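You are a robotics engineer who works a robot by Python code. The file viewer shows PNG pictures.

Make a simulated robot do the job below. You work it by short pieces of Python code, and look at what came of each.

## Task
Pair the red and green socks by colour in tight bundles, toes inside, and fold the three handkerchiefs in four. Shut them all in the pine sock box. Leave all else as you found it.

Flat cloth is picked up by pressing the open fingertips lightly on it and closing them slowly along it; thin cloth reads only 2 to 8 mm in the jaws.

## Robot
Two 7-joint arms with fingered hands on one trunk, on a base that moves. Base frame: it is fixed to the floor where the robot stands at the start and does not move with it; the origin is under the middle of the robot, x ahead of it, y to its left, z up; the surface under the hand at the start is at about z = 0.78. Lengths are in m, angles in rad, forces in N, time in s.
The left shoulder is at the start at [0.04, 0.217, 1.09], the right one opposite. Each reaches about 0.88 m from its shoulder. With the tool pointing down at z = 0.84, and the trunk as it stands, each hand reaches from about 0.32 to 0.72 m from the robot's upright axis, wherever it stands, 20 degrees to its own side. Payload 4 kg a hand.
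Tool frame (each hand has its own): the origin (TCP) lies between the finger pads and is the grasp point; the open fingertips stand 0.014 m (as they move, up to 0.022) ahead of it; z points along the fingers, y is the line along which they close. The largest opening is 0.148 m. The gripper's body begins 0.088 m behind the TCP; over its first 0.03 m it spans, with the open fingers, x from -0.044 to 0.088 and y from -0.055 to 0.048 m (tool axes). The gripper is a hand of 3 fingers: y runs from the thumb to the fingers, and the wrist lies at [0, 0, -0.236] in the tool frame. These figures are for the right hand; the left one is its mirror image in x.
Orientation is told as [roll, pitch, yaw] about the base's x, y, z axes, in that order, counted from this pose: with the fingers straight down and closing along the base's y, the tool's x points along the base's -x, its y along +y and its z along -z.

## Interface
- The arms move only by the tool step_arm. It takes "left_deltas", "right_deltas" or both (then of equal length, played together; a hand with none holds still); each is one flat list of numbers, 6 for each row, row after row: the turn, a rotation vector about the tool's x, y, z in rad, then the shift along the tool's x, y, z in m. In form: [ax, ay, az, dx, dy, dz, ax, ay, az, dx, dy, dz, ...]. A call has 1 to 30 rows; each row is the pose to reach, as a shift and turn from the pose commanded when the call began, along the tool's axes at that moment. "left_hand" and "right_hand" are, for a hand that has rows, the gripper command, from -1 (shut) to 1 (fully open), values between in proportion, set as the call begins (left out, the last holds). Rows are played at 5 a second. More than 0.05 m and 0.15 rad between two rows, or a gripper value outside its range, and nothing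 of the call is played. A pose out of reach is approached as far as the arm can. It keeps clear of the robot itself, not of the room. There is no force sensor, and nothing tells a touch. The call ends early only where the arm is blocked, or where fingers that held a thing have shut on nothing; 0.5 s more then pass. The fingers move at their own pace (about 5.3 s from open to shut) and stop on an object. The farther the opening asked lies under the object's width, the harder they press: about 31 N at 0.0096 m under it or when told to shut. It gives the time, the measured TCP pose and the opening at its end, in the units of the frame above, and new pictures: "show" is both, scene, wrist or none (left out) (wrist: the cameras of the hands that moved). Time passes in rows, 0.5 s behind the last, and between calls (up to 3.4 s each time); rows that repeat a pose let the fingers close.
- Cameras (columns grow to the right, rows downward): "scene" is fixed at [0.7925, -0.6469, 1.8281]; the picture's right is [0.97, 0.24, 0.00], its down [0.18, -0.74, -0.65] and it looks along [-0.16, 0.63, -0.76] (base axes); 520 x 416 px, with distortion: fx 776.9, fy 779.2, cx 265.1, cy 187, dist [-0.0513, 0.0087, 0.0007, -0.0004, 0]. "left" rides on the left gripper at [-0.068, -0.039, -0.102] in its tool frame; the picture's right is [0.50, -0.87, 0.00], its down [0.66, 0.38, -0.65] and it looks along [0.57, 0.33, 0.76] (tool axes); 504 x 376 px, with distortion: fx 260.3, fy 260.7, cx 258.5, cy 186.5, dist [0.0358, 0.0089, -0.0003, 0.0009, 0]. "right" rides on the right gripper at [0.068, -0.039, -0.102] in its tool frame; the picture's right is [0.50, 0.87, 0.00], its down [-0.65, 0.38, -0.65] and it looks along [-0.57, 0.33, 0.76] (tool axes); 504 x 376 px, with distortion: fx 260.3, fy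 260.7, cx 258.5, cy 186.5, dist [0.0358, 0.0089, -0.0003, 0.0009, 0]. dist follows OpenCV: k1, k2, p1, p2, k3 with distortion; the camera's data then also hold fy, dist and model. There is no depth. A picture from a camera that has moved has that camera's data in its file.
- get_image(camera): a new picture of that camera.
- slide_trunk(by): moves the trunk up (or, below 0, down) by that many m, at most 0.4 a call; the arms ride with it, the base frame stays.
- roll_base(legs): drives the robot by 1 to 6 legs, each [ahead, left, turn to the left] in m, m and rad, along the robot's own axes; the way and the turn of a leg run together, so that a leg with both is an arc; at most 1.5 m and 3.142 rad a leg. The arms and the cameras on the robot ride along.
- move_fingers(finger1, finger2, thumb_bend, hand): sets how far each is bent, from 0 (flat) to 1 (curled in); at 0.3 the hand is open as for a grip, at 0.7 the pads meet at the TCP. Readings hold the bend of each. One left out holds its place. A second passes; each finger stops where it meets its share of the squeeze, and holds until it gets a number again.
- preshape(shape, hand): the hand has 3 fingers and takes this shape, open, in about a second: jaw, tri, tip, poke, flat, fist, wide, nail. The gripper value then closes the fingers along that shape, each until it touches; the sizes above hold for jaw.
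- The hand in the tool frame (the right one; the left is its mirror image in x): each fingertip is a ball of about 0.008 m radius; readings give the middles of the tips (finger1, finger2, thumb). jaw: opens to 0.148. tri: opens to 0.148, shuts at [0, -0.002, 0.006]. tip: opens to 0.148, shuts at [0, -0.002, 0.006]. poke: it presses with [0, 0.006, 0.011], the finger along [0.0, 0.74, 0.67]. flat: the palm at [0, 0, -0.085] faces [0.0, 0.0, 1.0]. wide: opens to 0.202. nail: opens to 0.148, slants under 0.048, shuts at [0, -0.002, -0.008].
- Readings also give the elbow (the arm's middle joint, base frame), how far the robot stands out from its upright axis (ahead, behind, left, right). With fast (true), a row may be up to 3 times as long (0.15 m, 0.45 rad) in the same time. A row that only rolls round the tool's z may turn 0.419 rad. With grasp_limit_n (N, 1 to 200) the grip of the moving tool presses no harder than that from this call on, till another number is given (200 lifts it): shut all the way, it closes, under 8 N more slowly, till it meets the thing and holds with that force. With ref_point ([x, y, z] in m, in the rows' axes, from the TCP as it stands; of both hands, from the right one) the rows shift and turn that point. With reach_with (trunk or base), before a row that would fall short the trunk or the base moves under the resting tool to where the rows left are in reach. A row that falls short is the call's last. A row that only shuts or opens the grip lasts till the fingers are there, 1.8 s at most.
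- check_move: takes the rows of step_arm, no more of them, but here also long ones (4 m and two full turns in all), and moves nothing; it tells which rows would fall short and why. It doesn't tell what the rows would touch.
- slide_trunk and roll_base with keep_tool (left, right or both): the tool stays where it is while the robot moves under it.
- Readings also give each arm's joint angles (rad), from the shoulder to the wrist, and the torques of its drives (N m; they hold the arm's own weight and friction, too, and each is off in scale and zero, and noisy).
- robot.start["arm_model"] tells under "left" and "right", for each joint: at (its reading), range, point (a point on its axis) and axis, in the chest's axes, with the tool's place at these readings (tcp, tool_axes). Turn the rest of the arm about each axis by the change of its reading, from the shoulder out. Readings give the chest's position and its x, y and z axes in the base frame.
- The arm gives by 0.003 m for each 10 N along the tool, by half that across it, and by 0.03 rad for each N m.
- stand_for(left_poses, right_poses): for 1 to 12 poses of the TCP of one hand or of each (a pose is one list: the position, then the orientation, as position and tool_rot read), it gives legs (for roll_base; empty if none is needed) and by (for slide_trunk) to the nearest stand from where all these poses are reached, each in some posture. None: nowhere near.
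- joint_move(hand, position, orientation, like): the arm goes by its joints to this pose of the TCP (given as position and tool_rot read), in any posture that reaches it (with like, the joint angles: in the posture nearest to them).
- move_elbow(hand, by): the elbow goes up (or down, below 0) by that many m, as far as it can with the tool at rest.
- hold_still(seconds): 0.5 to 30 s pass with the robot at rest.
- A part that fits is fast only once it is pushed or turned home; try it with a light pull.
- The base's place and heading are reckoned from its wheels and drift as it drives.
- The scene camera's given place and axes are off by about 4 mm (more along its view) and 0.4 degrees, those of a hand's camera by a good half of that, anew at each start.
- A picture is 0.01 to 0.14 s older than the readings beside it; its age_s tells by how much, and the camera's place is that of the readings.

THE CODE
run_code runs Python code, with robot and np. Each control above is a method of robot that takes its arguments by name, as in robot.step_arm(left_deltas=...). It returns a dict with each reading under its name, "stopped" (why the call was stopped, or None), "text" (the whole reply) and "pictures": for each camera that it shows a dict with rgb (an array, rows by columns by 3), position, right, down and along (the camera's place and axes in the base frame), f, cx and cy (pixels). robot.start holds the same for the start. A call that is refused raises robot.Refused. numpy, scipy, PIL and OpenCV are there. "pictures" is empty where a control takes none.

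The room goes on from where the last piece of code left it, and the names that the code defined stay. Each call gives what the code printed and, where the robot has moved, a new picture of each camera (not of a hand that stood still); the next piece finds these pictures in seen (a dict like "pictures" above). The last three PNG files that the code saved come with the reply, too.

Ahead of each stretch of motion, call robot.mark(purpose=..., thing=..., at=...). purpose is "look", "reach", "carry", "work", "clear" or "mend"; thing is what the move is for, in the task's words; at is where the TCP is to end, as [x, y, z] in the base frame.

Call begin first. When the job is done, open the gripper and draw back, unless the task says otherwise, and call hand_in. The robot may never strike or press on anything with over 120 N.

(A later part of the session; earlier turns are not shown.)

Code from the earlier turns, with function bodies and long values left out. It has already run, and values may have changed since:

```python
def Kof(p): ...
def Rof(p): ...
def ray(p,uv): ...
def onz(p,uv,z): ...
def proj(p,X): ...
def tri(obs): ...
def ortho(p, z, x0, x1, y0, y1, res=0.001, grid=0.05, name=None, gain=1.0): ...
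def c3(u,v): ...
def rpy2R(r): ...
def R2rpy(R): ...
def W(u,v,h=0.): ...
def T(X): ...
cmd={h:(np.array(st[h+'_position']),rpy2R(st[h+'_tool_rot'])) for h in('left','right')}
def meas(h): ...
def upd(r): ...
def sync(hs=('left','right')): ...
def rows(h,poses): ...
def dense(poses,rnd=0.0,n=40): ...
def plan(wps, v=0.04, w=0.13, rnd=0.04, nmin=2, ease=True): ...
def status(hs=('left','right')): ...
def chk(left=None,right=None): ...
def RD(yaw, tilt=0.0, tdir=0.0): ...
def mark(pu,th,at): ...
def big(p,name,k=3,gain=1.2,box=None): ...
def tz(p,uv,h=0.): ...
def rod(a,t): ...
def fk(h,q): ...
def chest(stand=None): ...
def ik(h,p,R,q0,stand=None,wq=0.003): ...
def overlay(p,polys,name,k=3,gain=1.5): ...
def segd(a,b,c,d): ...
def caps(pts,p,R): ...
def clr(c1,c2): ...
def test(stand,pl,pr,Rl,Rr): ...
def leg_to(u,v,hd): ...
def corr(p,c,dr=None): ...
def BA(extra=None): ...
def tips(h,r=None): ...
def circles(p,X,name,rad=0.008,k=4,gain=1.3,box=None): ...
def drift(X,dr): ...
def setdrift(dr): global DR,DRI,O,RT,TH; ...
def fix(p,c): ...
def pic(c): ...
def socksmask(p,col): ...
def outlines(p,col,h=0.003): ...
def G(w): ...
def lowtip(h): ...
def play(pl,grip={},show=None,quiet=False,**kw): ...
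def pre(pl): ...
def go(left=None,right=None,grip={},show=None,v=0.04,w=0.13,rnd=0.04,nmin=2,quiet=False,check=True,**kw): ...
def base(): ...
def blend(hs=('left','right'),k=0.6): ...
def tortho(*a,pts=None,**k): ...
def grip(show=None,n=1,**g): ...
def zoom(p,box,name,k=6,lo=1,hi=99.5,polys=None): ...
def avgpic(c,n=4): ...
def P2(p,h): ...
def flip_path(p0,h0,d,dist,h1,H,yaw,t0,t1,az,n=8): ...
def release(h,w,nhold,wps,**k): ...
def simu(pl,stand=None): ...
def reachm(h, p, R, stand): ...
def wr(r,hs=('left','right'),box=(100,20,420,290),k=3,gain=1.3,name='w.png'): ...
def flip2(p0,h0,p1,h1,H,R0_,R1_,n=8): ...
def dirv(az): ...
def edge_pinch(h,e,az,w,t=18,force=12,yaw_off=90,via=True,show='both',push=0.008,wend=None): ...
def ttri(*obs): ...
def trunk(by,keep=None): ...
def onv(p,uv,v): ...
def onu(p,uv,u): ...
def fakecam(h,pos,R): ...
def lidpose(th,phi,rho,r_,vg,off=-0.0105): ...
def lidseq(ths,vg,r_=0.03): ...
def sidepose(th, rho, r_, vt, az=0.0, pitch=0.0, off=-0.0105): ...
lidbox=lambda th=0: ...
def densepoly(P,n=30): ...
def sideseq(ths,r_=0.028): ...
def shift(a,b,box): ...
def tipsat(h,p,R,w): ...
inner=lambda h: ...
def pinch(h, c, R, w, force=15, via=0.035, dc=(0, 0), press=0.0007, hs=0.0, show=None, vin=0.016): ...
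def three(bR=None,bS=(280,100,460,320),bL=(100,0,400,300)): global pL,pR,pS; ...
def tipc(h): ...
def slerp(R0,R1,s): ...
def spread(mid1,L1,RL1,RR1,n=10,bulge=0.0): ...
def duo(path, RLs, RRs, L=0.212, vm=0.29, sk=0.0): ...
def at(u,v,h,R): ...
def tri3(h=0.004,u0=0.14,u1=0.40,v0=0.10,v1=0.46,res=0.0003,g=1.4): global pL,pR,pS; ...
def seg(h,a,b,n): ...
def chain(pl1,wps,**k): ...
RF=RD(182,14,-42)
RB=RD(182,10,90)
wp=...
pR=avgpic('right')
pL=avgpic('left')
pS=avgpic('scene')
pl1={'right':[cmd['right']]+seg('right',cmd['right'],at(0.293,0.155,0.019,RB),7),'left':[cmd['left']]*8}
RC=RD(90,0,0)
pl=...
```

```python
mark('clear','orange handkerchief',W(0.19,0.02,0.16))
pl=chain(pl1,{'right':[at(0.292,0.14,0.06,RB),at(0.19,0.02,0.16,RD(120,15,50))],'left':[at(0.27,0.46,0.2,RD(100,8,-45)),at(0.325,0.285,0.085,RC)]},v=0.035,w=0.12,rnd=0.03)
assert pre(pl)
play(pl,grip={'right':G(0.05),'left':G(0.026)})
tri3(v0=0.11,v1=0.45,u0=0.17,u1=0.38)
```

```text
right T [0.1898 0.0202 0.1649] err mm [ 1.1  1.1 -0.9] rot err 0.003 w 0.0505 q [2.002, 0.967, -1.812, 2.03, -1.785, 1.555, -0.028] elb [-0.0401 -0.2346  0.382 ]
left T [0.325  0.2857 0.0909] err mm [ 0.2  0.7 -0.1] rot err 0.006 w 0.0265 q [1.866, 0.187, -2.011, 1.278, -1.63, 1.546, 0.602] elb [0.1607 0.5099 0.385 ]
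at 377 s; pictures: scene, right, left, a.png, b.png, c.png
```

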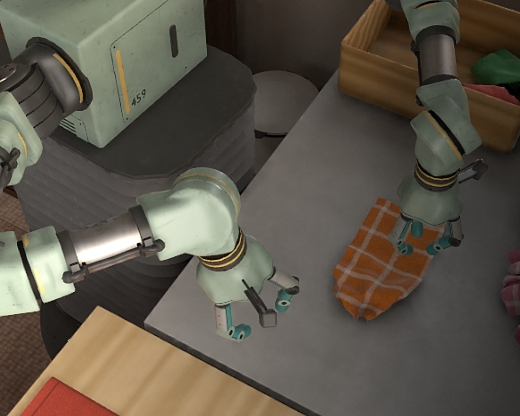

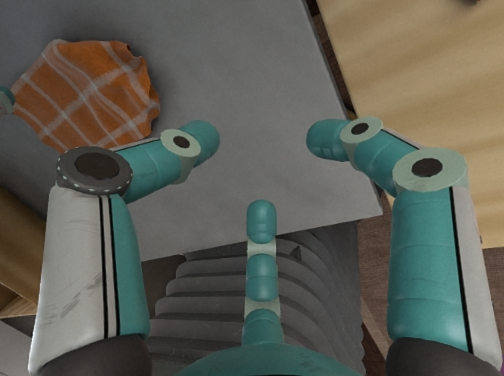

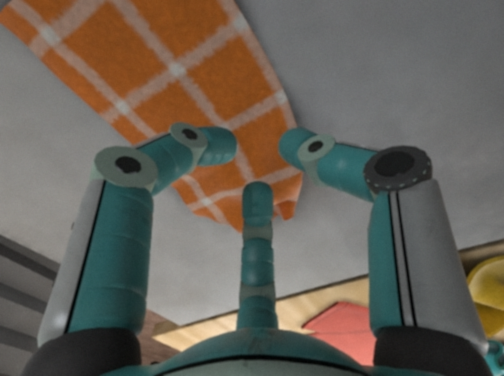

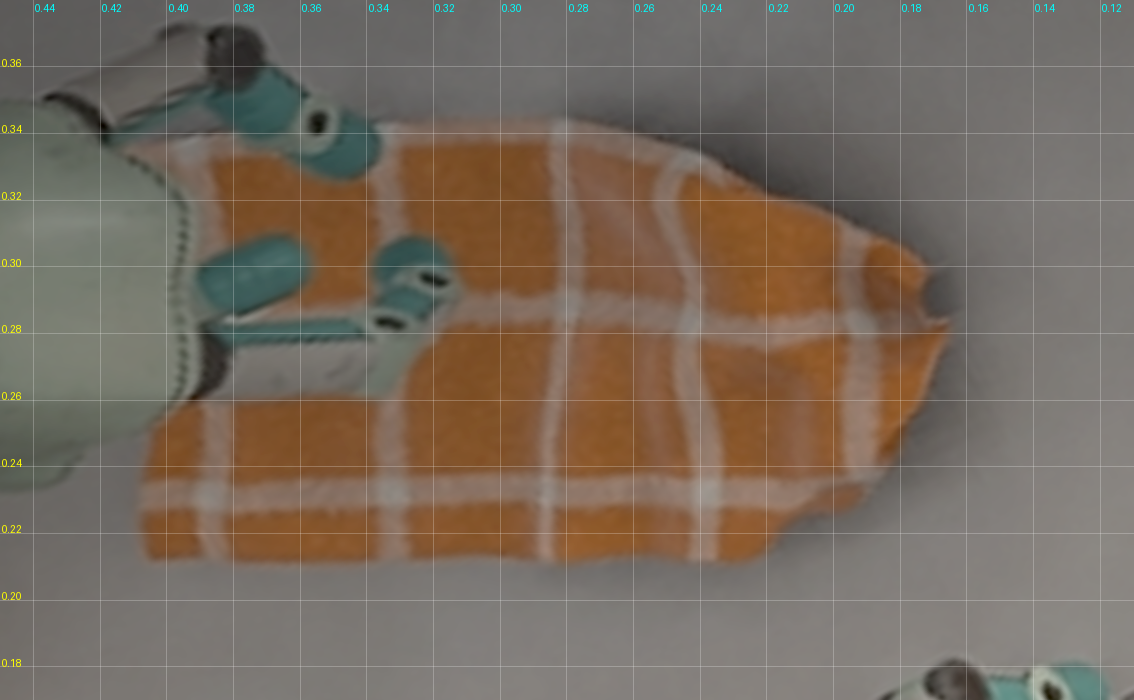

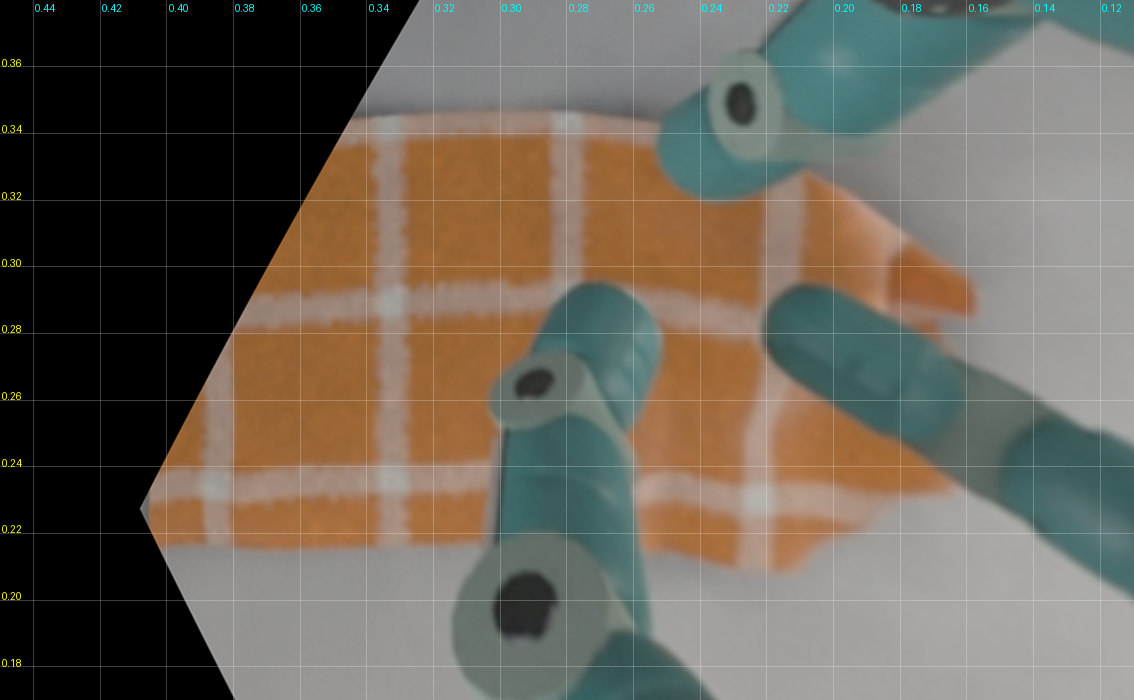

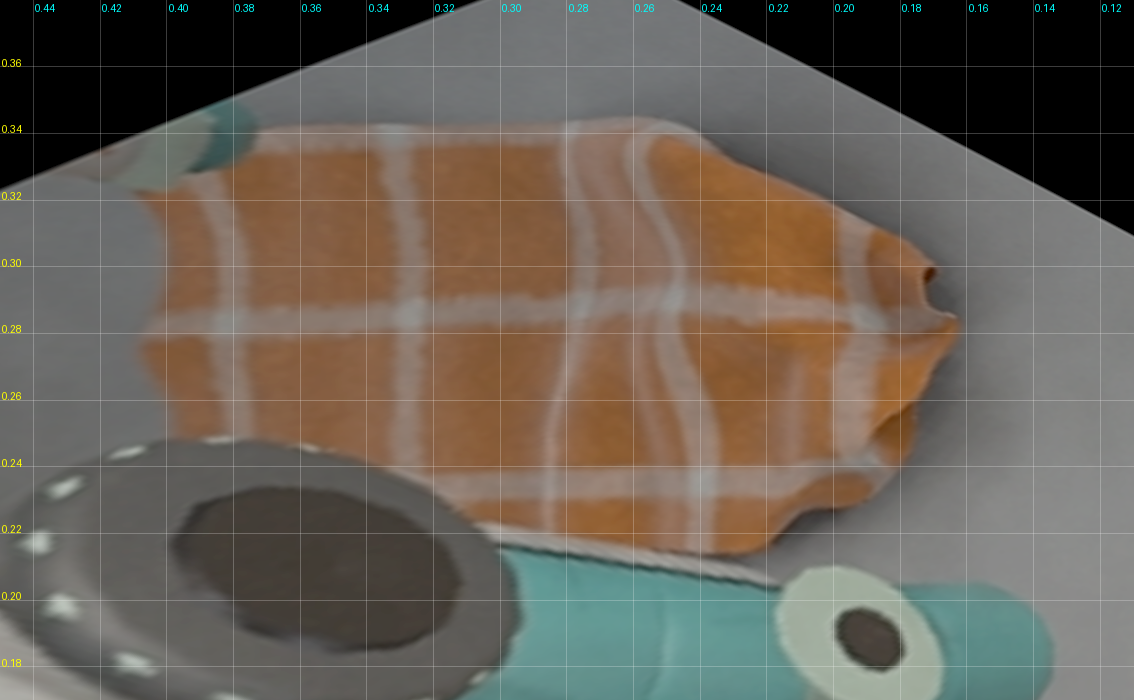

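```python
mark('reach','orange handkerchief',W(0.336,0.276,0.018))
pinch('left',(0.336,0.2765),RC,0.0265,force=15,via=0.03,dc=(-0.003,0),hs=0.0015)
pL=avgpic('left');zoom(pL,(100,0,420,260),'a.png',k=3)
mark('work','orange handkerchief',W(0.37,0.28,0.12))
go(left=[at(0.337,0.2765,0.04,RC),at(0.35,0.277,0.075,RC)],v=0.014,rnd=0.02)
pR=avgpic('right');zoom(pR,(0,0,220,180),'b.png',k=5)
pS=avgpic('scene');zoom(pS,(310,180,480,340),'c.png',k=6)
```

```text
left T [0.3367 0.2771 0.0168] err mm [ 0.8  0.4 -0.2] rot err 0.003 w 0.0267 q [1.723, 0.138, -2.035, 1.176, -1.67, 1.454, 0.614] elb [0.1703 0.4908 0.334 ]
[0.0024 0.0027 0.0027]
left T [0.334  0.2772 0.019 ] err mm [1.1 0.4 2. ] rot err 0.004 w 0.0 q [1.728, 0.143, -2.033, 1.196, -1.672, 1.452, 0.627] elb [0.1707 0.493  0.336 ]
[[-0.0055, 0.0041, 0.0082], [0.0061, 0.0038, 0.0077], [-0.0001, -0.0045, 0.0079]] [0.0028 0.0033 0.0031]
left T [0.3499 0.2773 0.0814] err mm [0.  0.3 0.4] rot err 0.002 w 0.0 q [1.822, 0.122, -2.021, 1.103, -1.618, 1.576, 0.489] elb [0.1644 0.486  0.37  ]
at 386 s; pictures: scene, left, a.png, b.png, c.png
```

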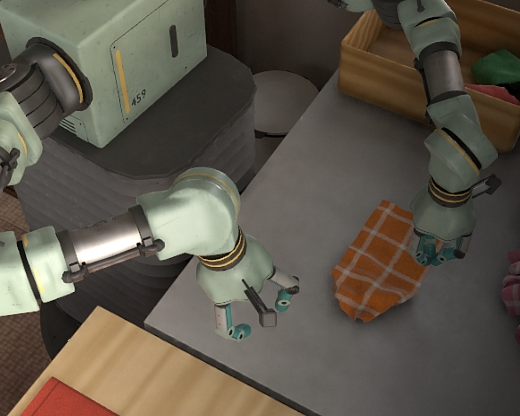

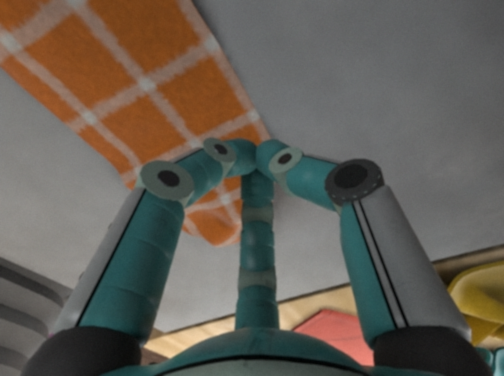

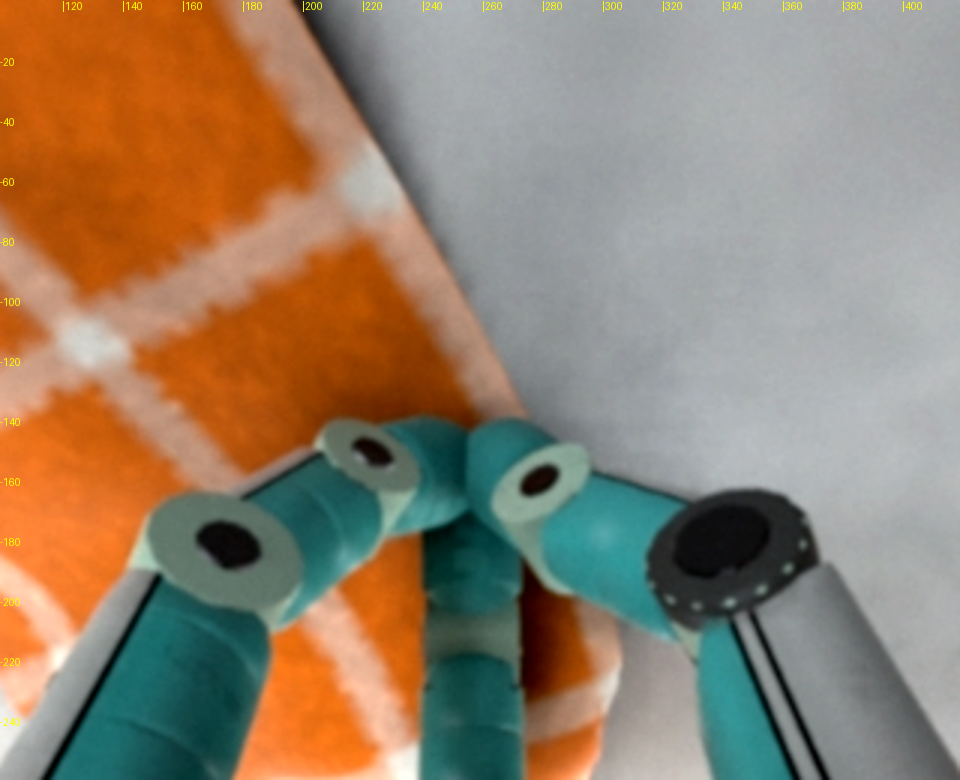

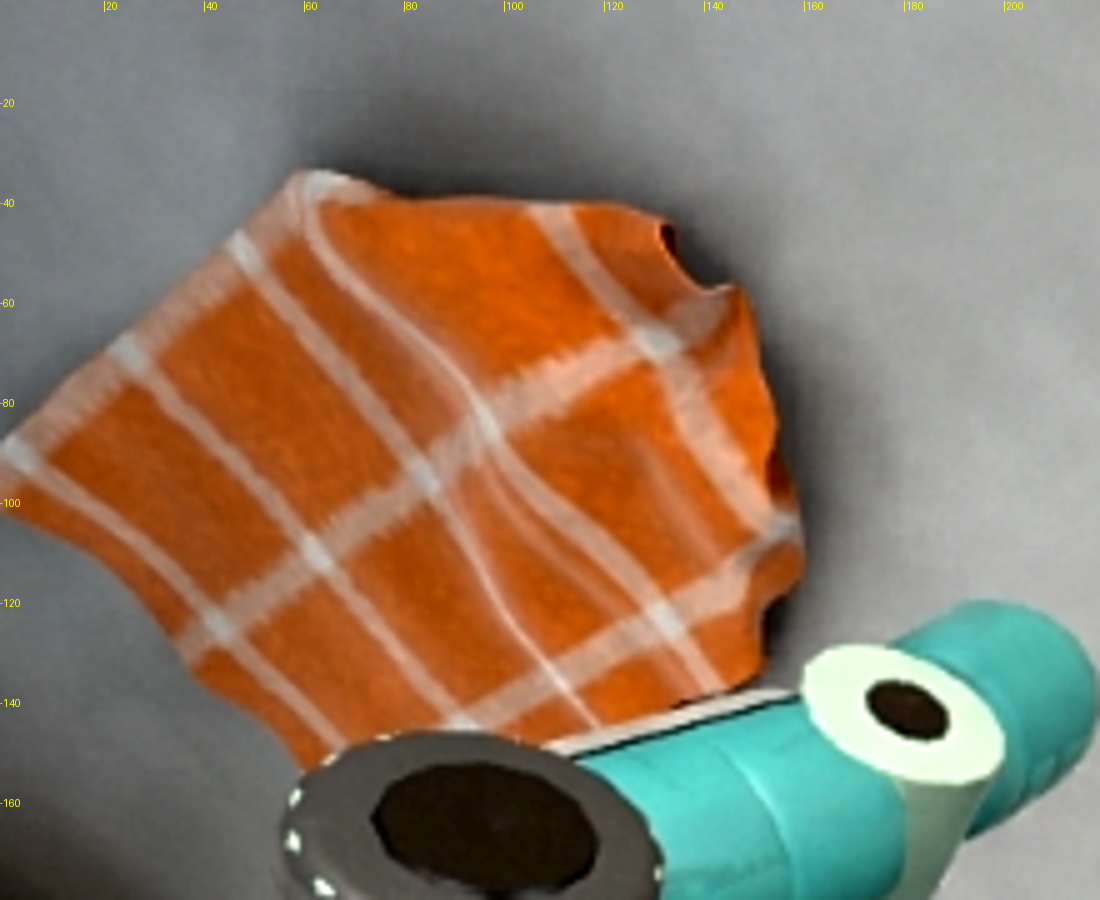

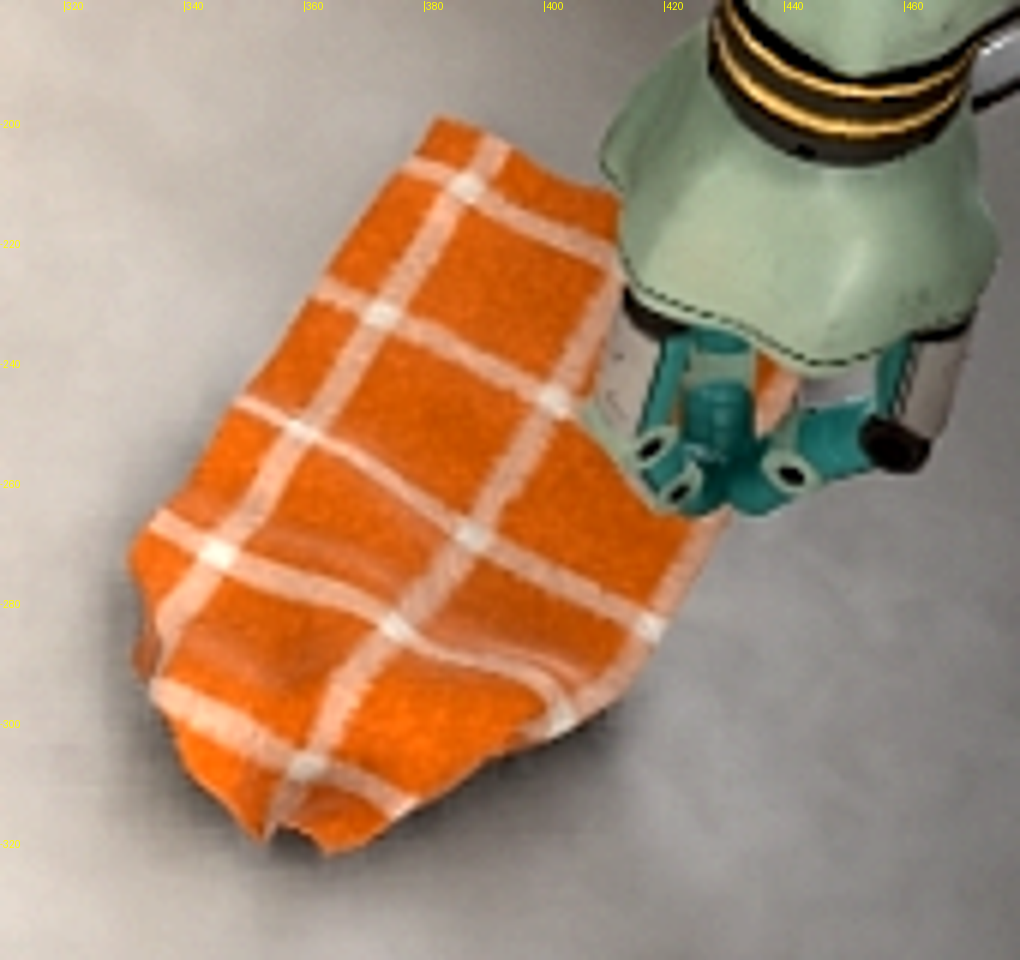

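```python
pL=avgpic('left');tortho(pL,0.002,0.26,0.38,0.20,0.36,0.0002,0.02,'c.png',1.4)
print(tz(pS,(417.5,284),0.003))
mark('mend','orange handkerchief',W(0.354,0.275,0.016))
go(left=[at(0.353,0.275,0.05,RC)],grip={'left':G(0.047)},v=0.008,nmin=7)
pL=avgpic('left');tortho(pL,0.002,0.26,0.38,0.20,0.36,0.0002,0.02,'b.png',1.4)
```

```text
[0.3416 0.272  0.003 ]
left T [0.3535 0.2755 0.056 ] err mm [ 0.6  0.4 -0. ] rot err 0.002 w 0.0475 q [1.773, 0.11, -2.028, 1.077, -1.632, 1.541, 0.497] elb [0.168  0.4807 0.353 ]
at 388 s; pictures: scene, left, c.png, b.png
```

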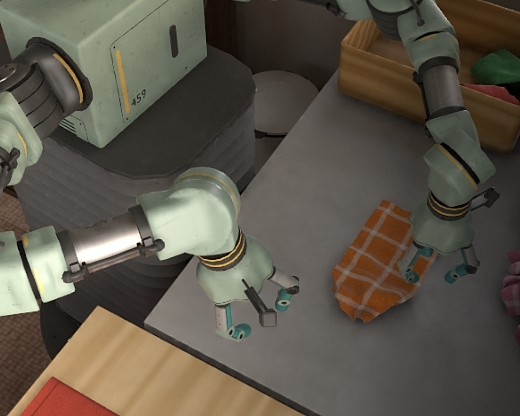

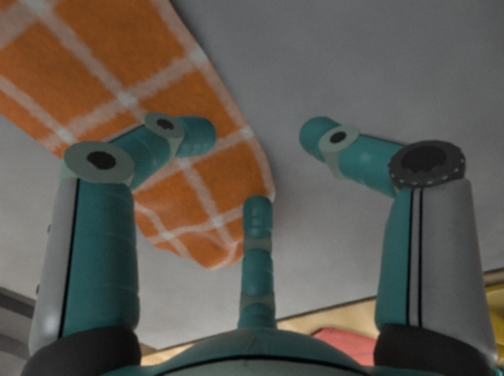

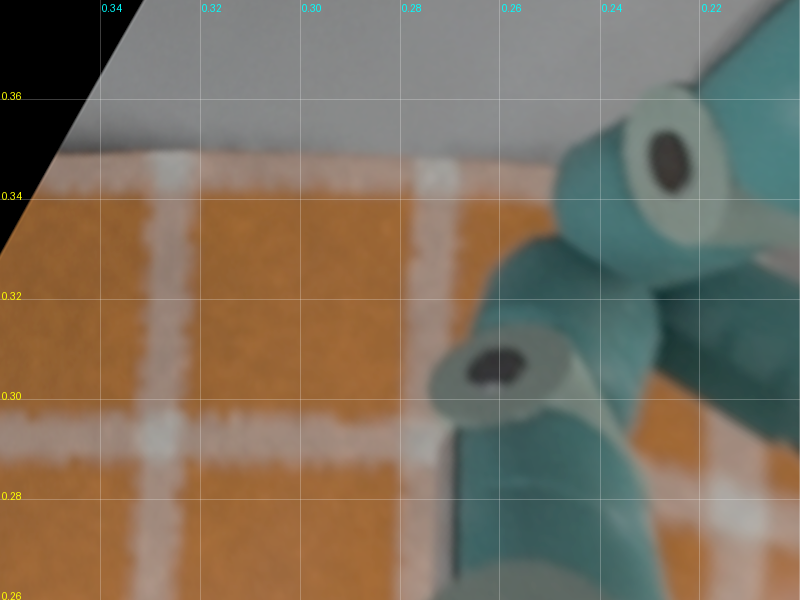

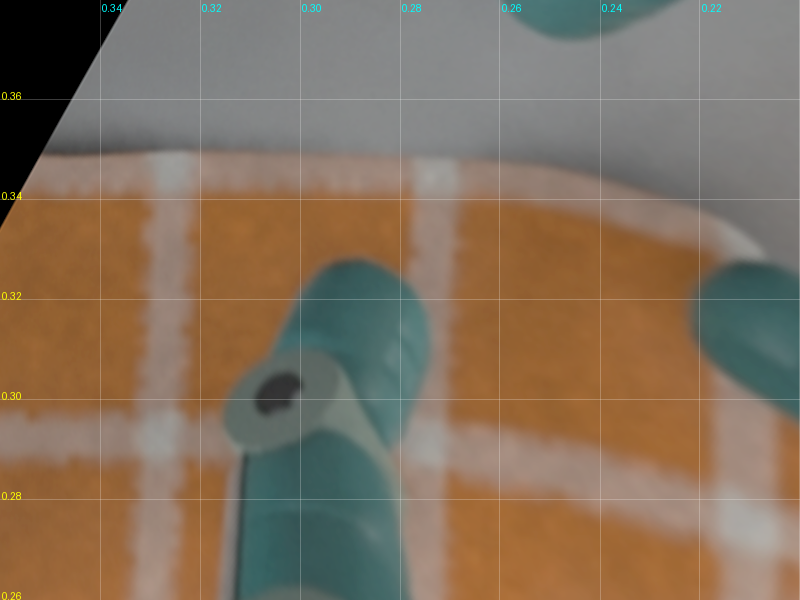

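```python
pinch('left',(0.3535,0.2685),RC,0.0475,force=15,via=0,dc=(-0.012,0),press=0.002)
pL=avgpic('left');zoom(pL,(100,0,420,260),'a.png',k=3)
pS=avgpic('scene');zoom(pS,(310,180,480,340),'c.png',k=6)
```

```text
left T [0.3539 0.2687 0.0165] err mm [0.4 0.  2.3] rot err 0.003 w 0.048 q [1.7, 0.082, -2.035, 1.035, -1.651, 1.489, 0.518] elb [0.1707 0.4711 0.325 ]
[0.0024 0.002  0.0022]
left T [0.343  0.2687 0.0187] err mm [ 1.5 -0.2  4.5] rot err 0.006 w 0.0 q [1.714, 0.106, -2.03, 1.115, -1.663, 1.468, 0.581] elb [0.1704 0.4794 0.331 ]
[[-0.0083, 0.0026, 0.0076], [0.008, 0.0032, 0.0079], [0.0007, -0.0049, 0.008]] [0.0031 0.0028 0.0027]
at 392 s; pictures: scene, left, a.png, c.png
```

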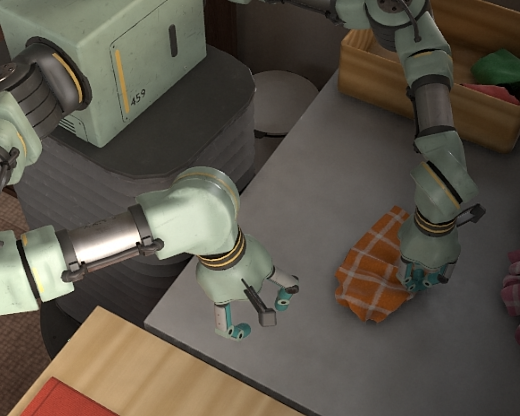

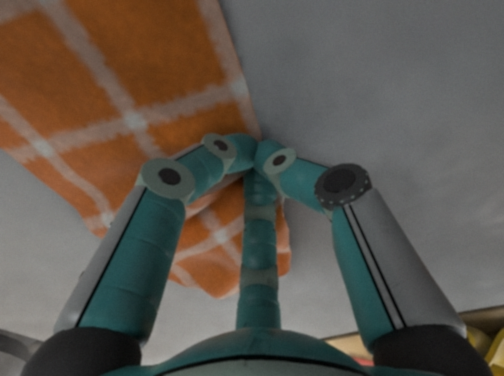

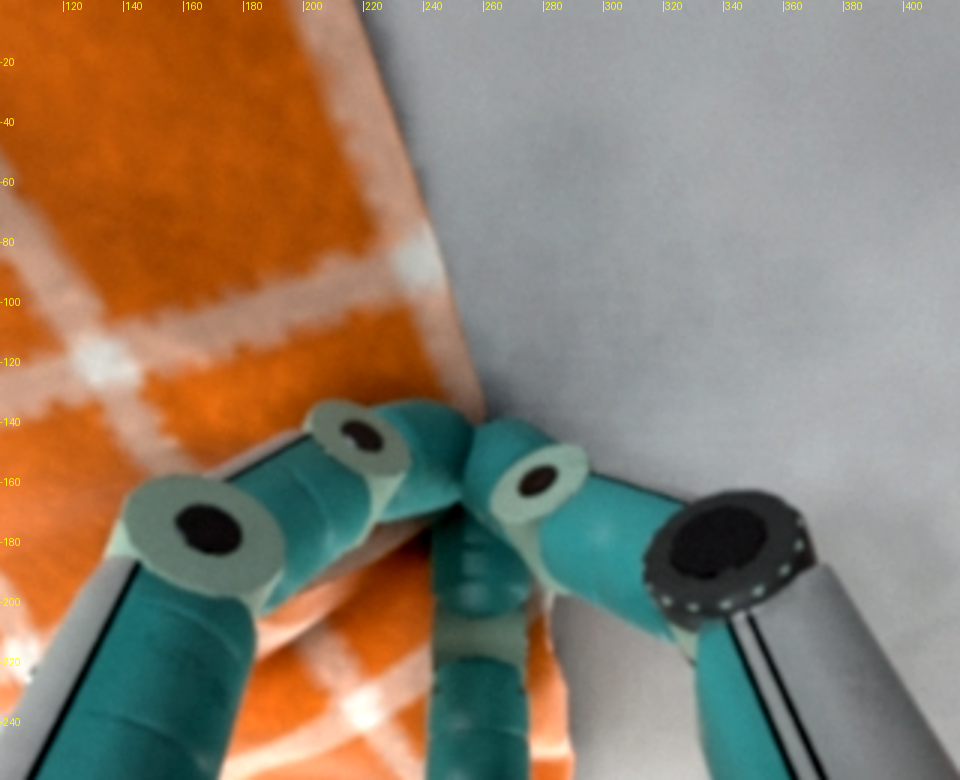

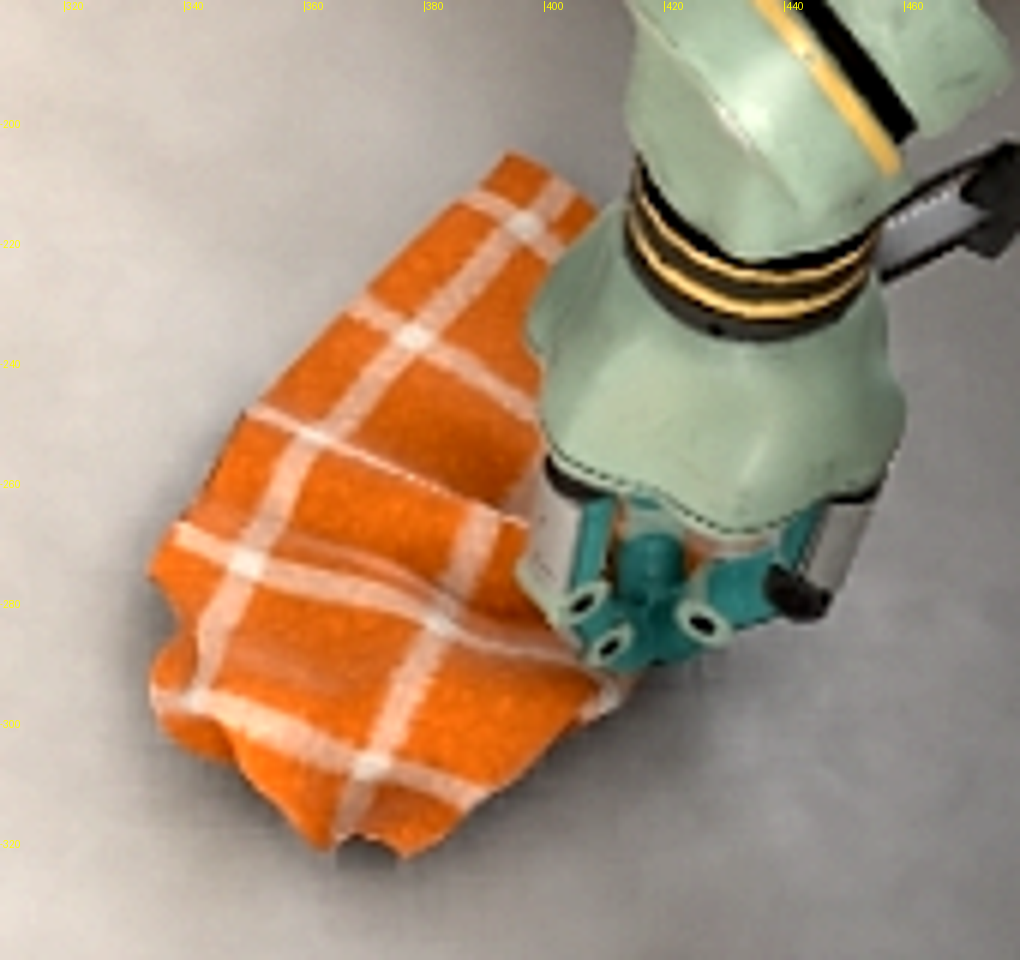

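```python
mark('work','orange handkerchief',W(0.36,0.27,0.09))
go(left=[at(0.345,0.2685,0.04,RC),at(0.358,0.269,0.085,RC)],v=0.014,rnd=0.02)
pL=avgpic('left');zoom(pL,(0,0,420,300),'a.png',k=3)
pR=avgpic('right');zoom(pR,(0,0,220,180),'b.png',k=5)
pS=avgpic('scene');zoom(pS,(310,180,480,340),'c.png',k=6)
```

```text
left T [0.3587 0.2691 0.0915] err mm [ 0.7 -0.1  0.5] rot err 0.002 w 0.0 q [1.824, 0.082, -2.021, 1.016, -1.607, 1.616, 0.429] elb [0.1634 0.4711 0.371 ]
at 394 s; pictures: scene, left, a.png, b.png, c.png
```

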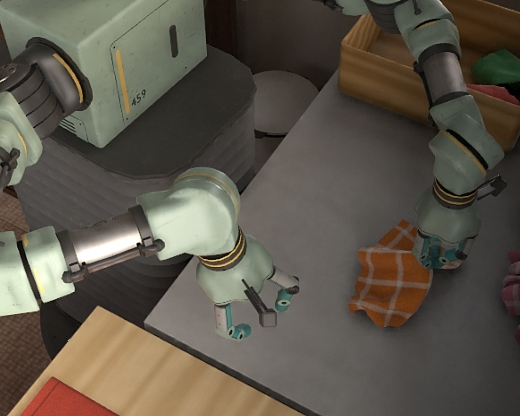

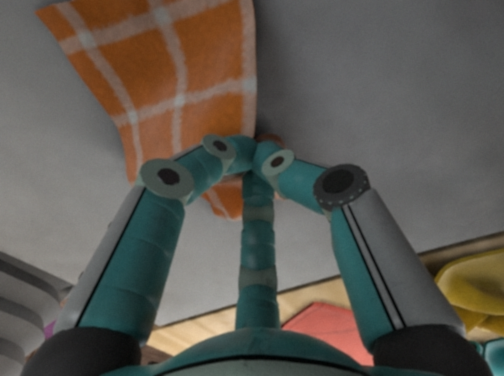

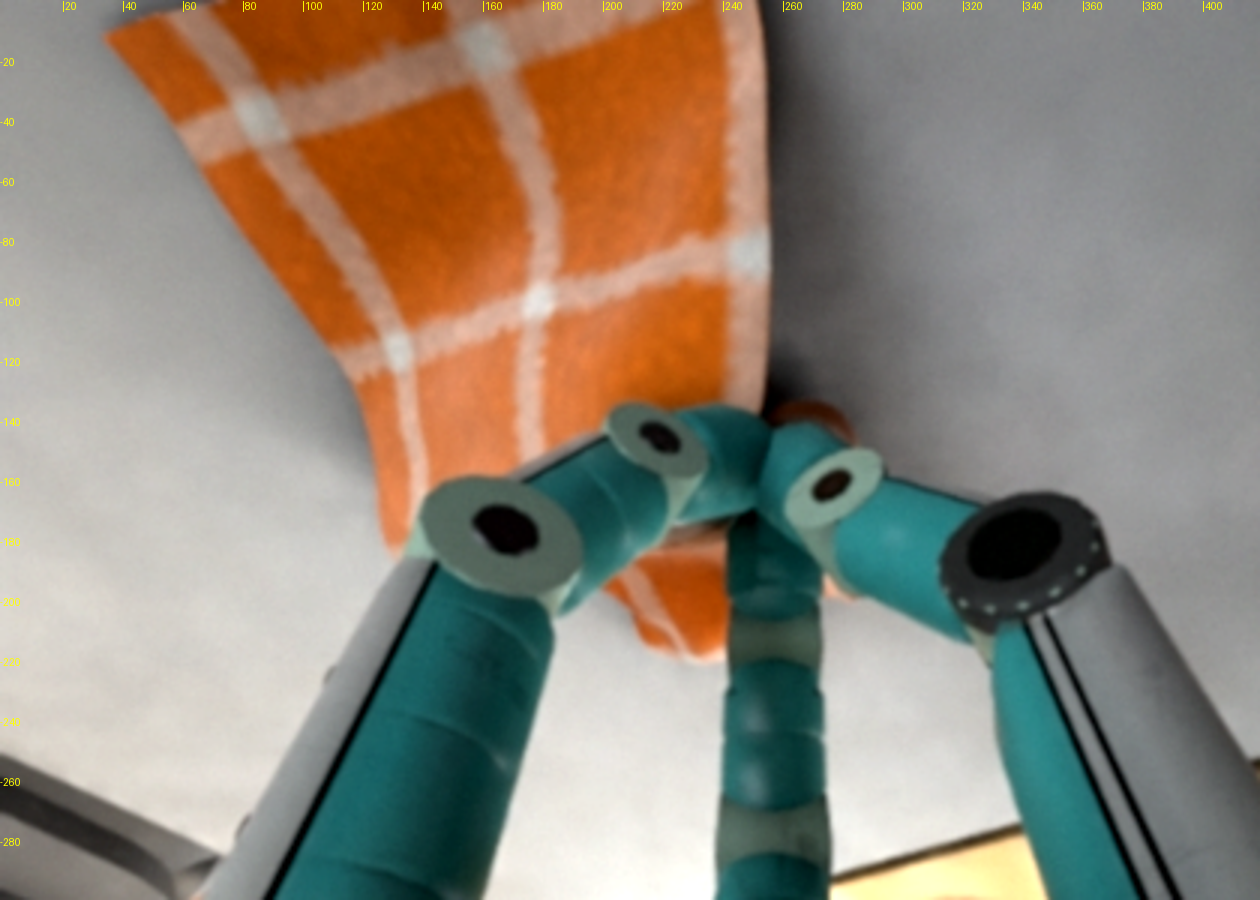

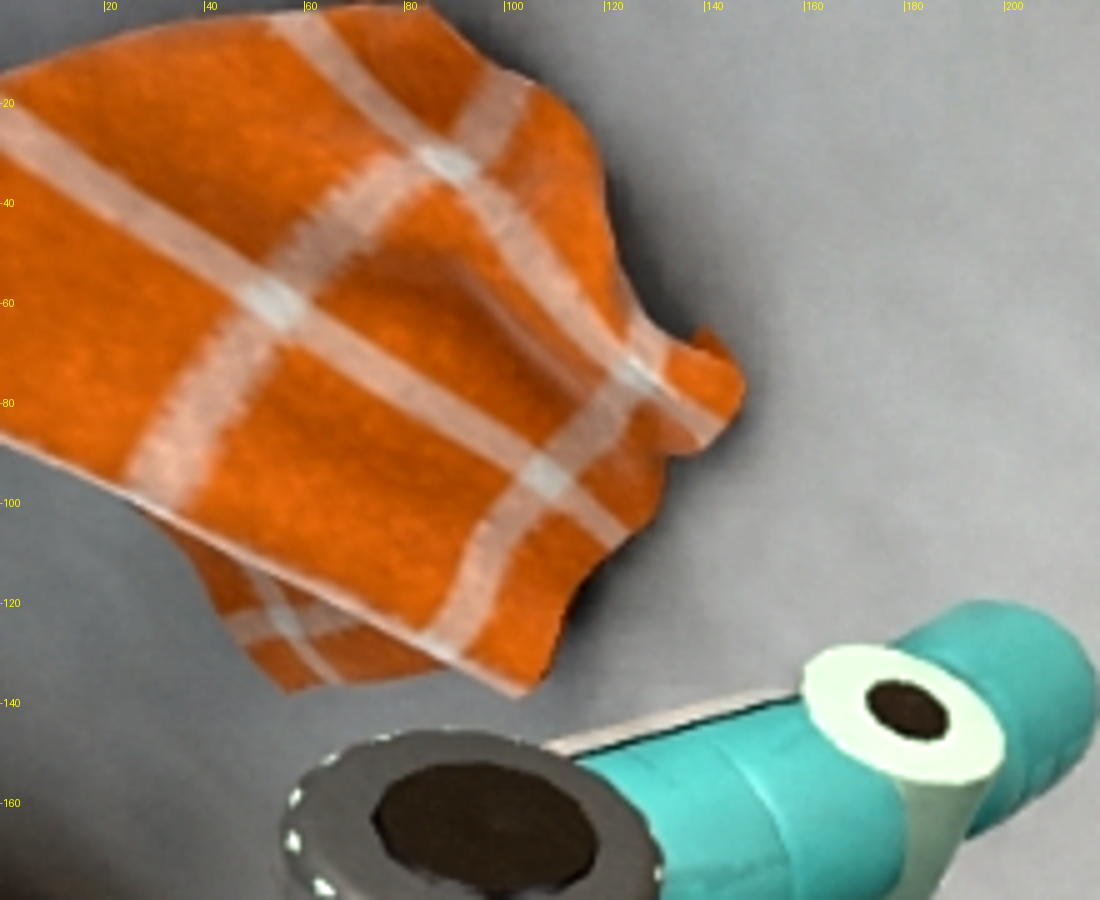

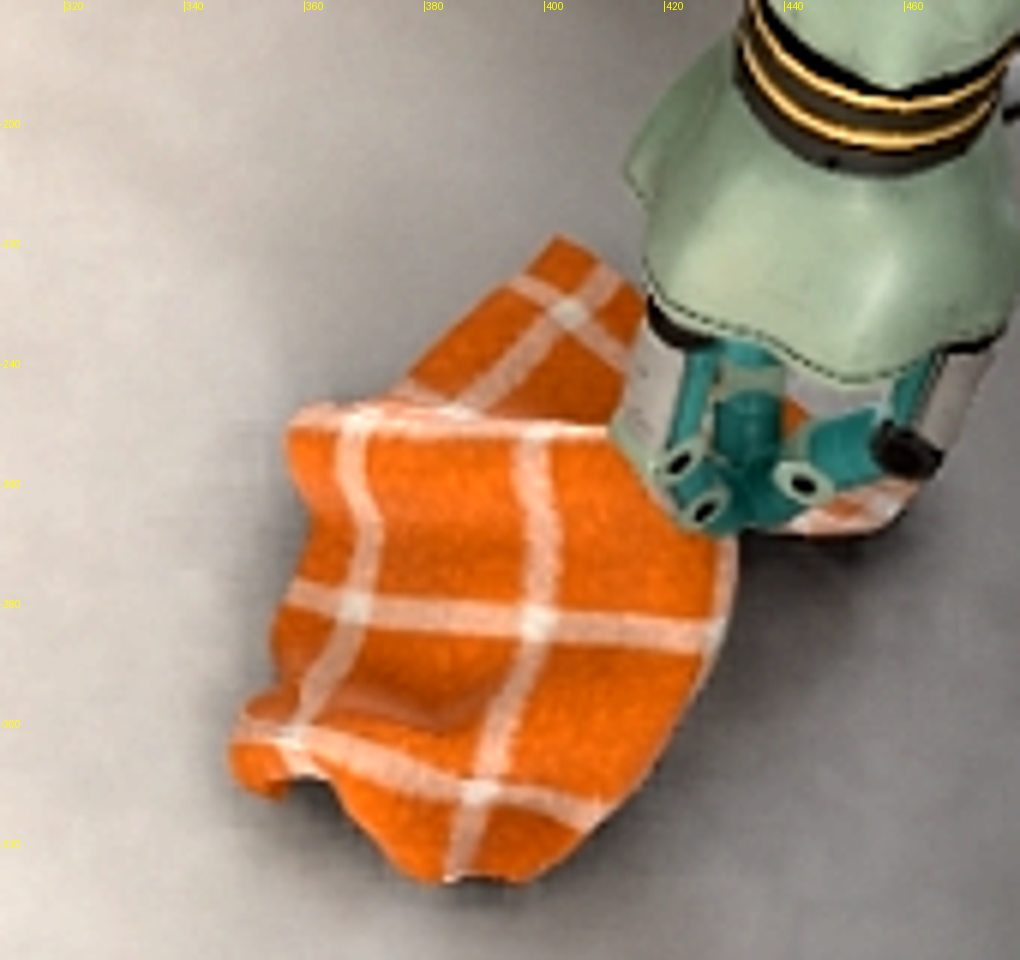

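```python
mark('work','orange handkerchief',W(0.365,0.28,0.23))
go(left=[at(0.375,0.27,0.14,RD(90,3,0)),at(0.365,0.28,0.225,RD(90,6,0))],v=0.016,rnd=0.02)
pL=pic('left');zoom(pL,(0,0,420,300),'a.png',k=3)
pR=pic('right');zoom(pR,(0,0,220,180),'b.png',k=4)
pS=pic('scene');zoom(pS,(340,150,510,330),'c.png',k=6)
```

```text
left T [0.3649 0.2802 0.2311] err mm [0.6 0.1 0.1] rot err 0.0 w 0.0 q [2.061, 0.094, -2.011, 0.995, -1.59, 1.775, 0.319] elb [0.1355 0.4777 0.453 ]
at 398 s; pictures: scene, left, a.png, b.png, c.png
```

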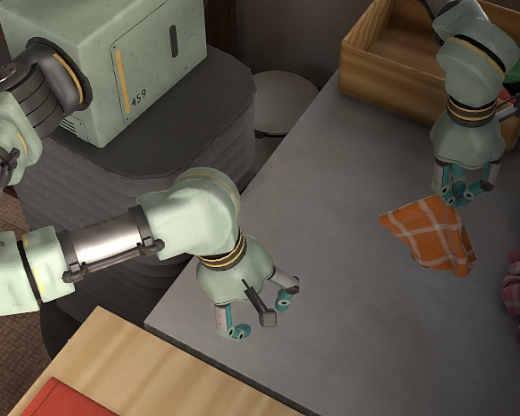

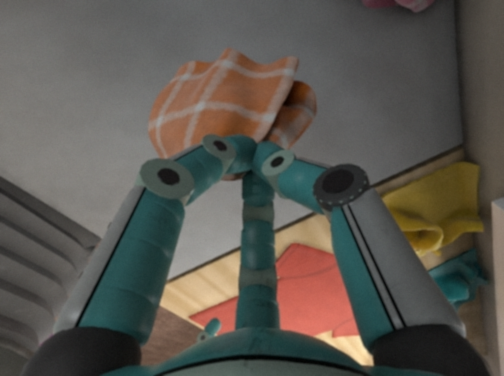

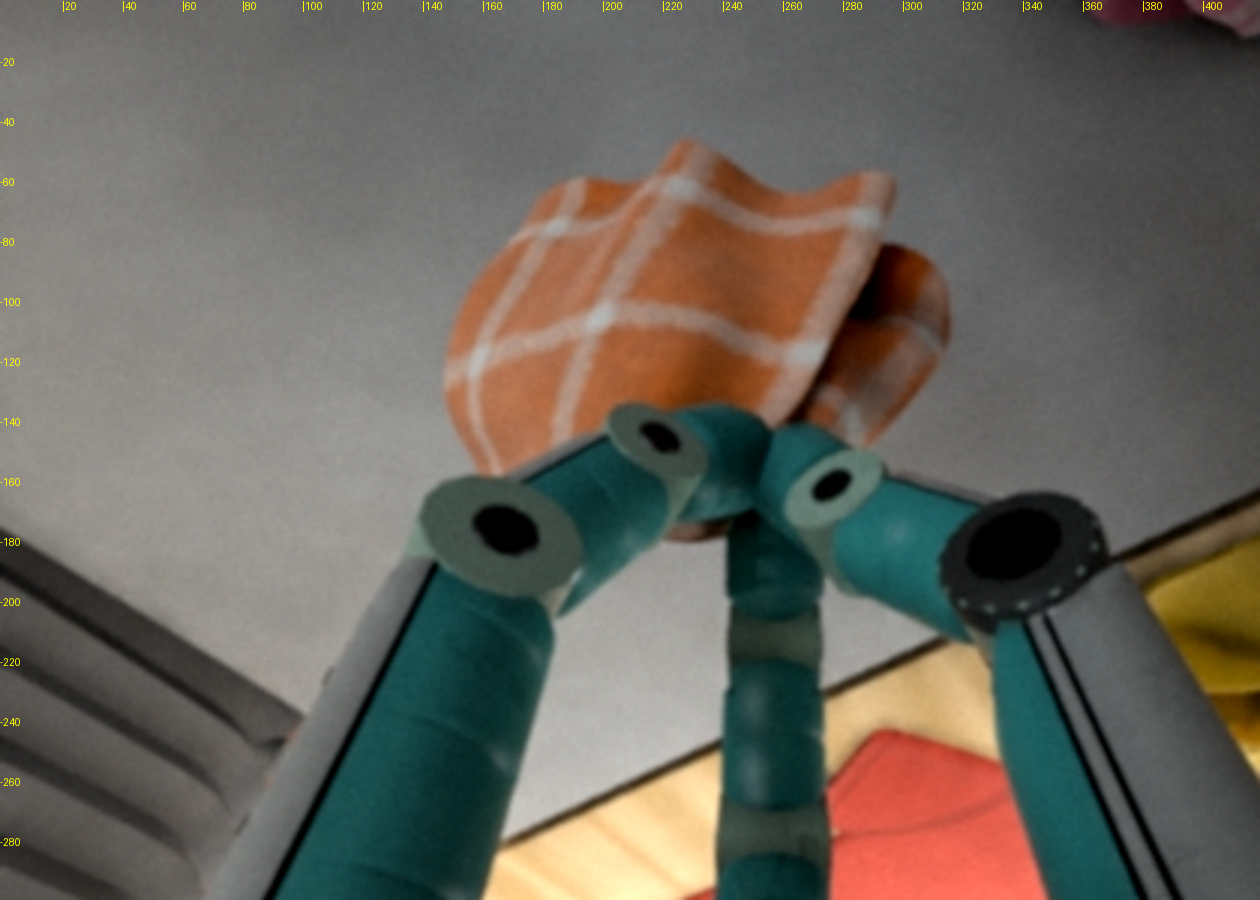

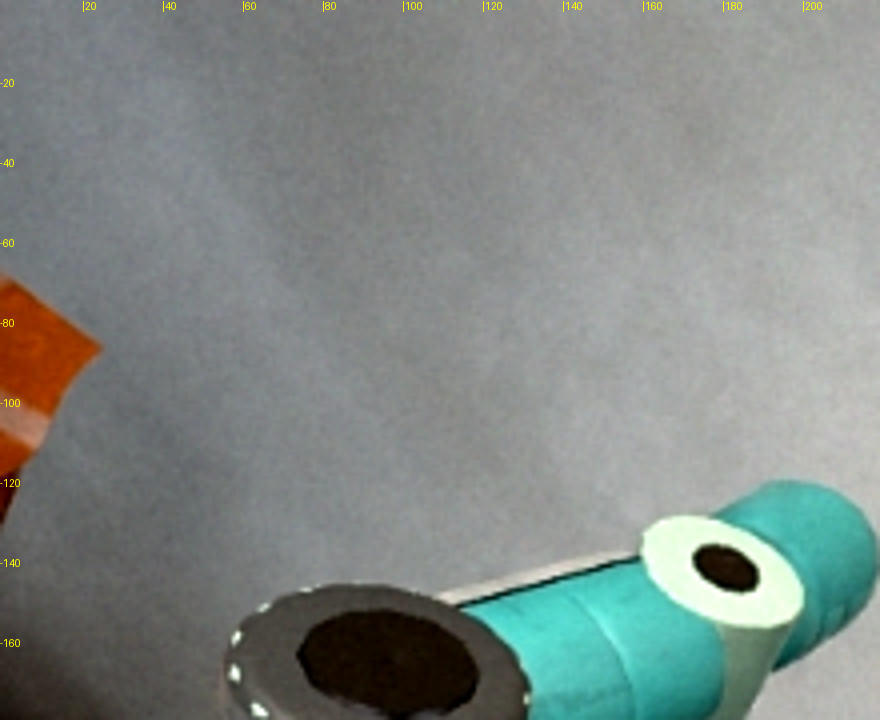

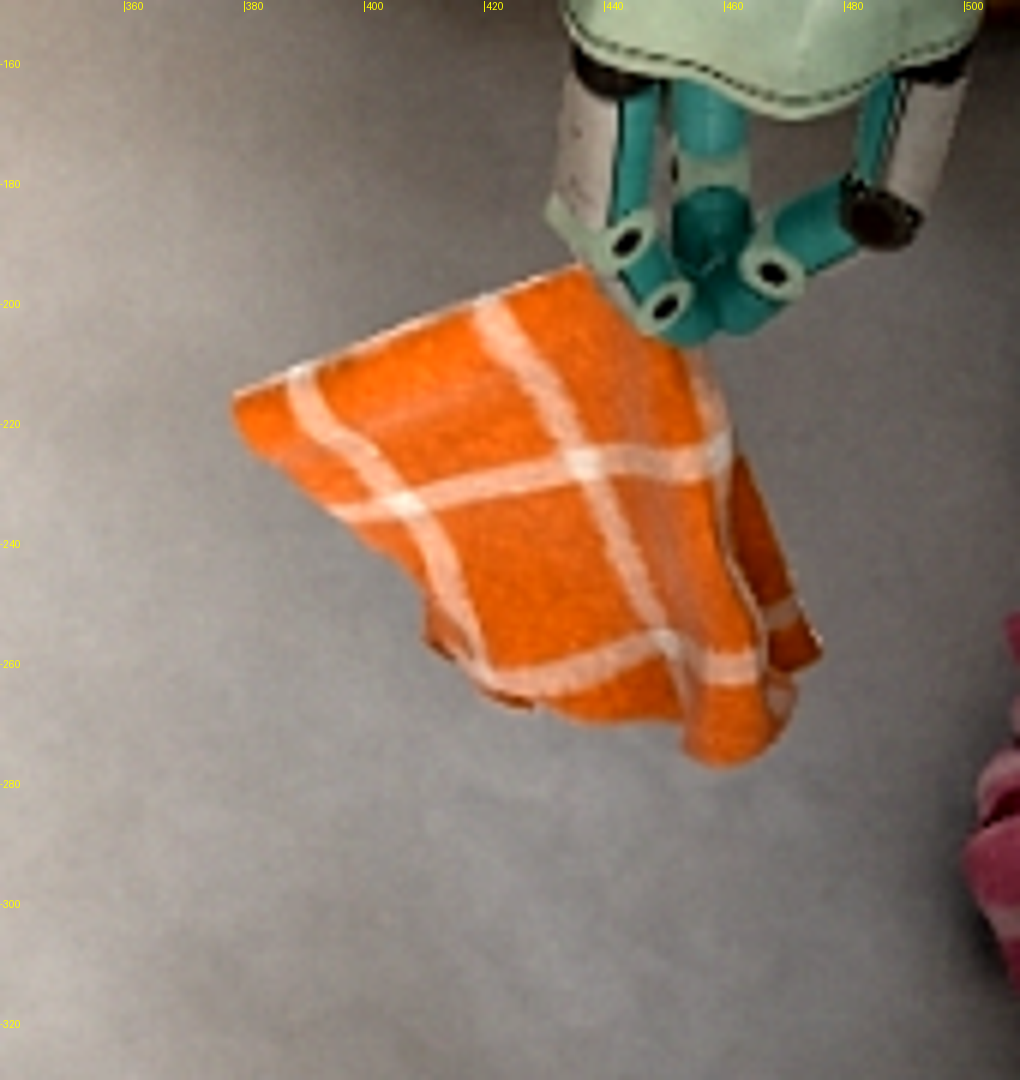

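```python
RBx=RD(66,4,90)
wp=[at(0.19,0.47,0.225,RD(80,3,0)),at(0.148,0.61,0.22,RD(76)),at(0.15,0.70,0.16,RD(74)),at(0.155,0.765,0.065,RD(70,2,90)),at(0.162,0.804,0.028,RBx)]
mark('carry','orange handkerchief',wp[-1][0])
go(left=wp,v=0.024,rnd=0.04)
pL=avgpic('left');zoom(pL,(0,0,504,376),'a.png',k=3,polys=[inner(0.01),inner(0.12)])
pS=avgpic('scene');zoom(pS,(330,0,520,150),'c.png',k=6)
```

```text
left T [0.1627 0.8039 0.0338] err mm [ 0.8  0.1 -0.2] rot err 0.007 w 0.0 q [2.121, 1.496, -2.25, 1.778, -2.161, 1.744, -0.592] elb [-0.1111  0.8546  0.303 ]
at 406 s; pictures: scene, left, a.png, c.png
```

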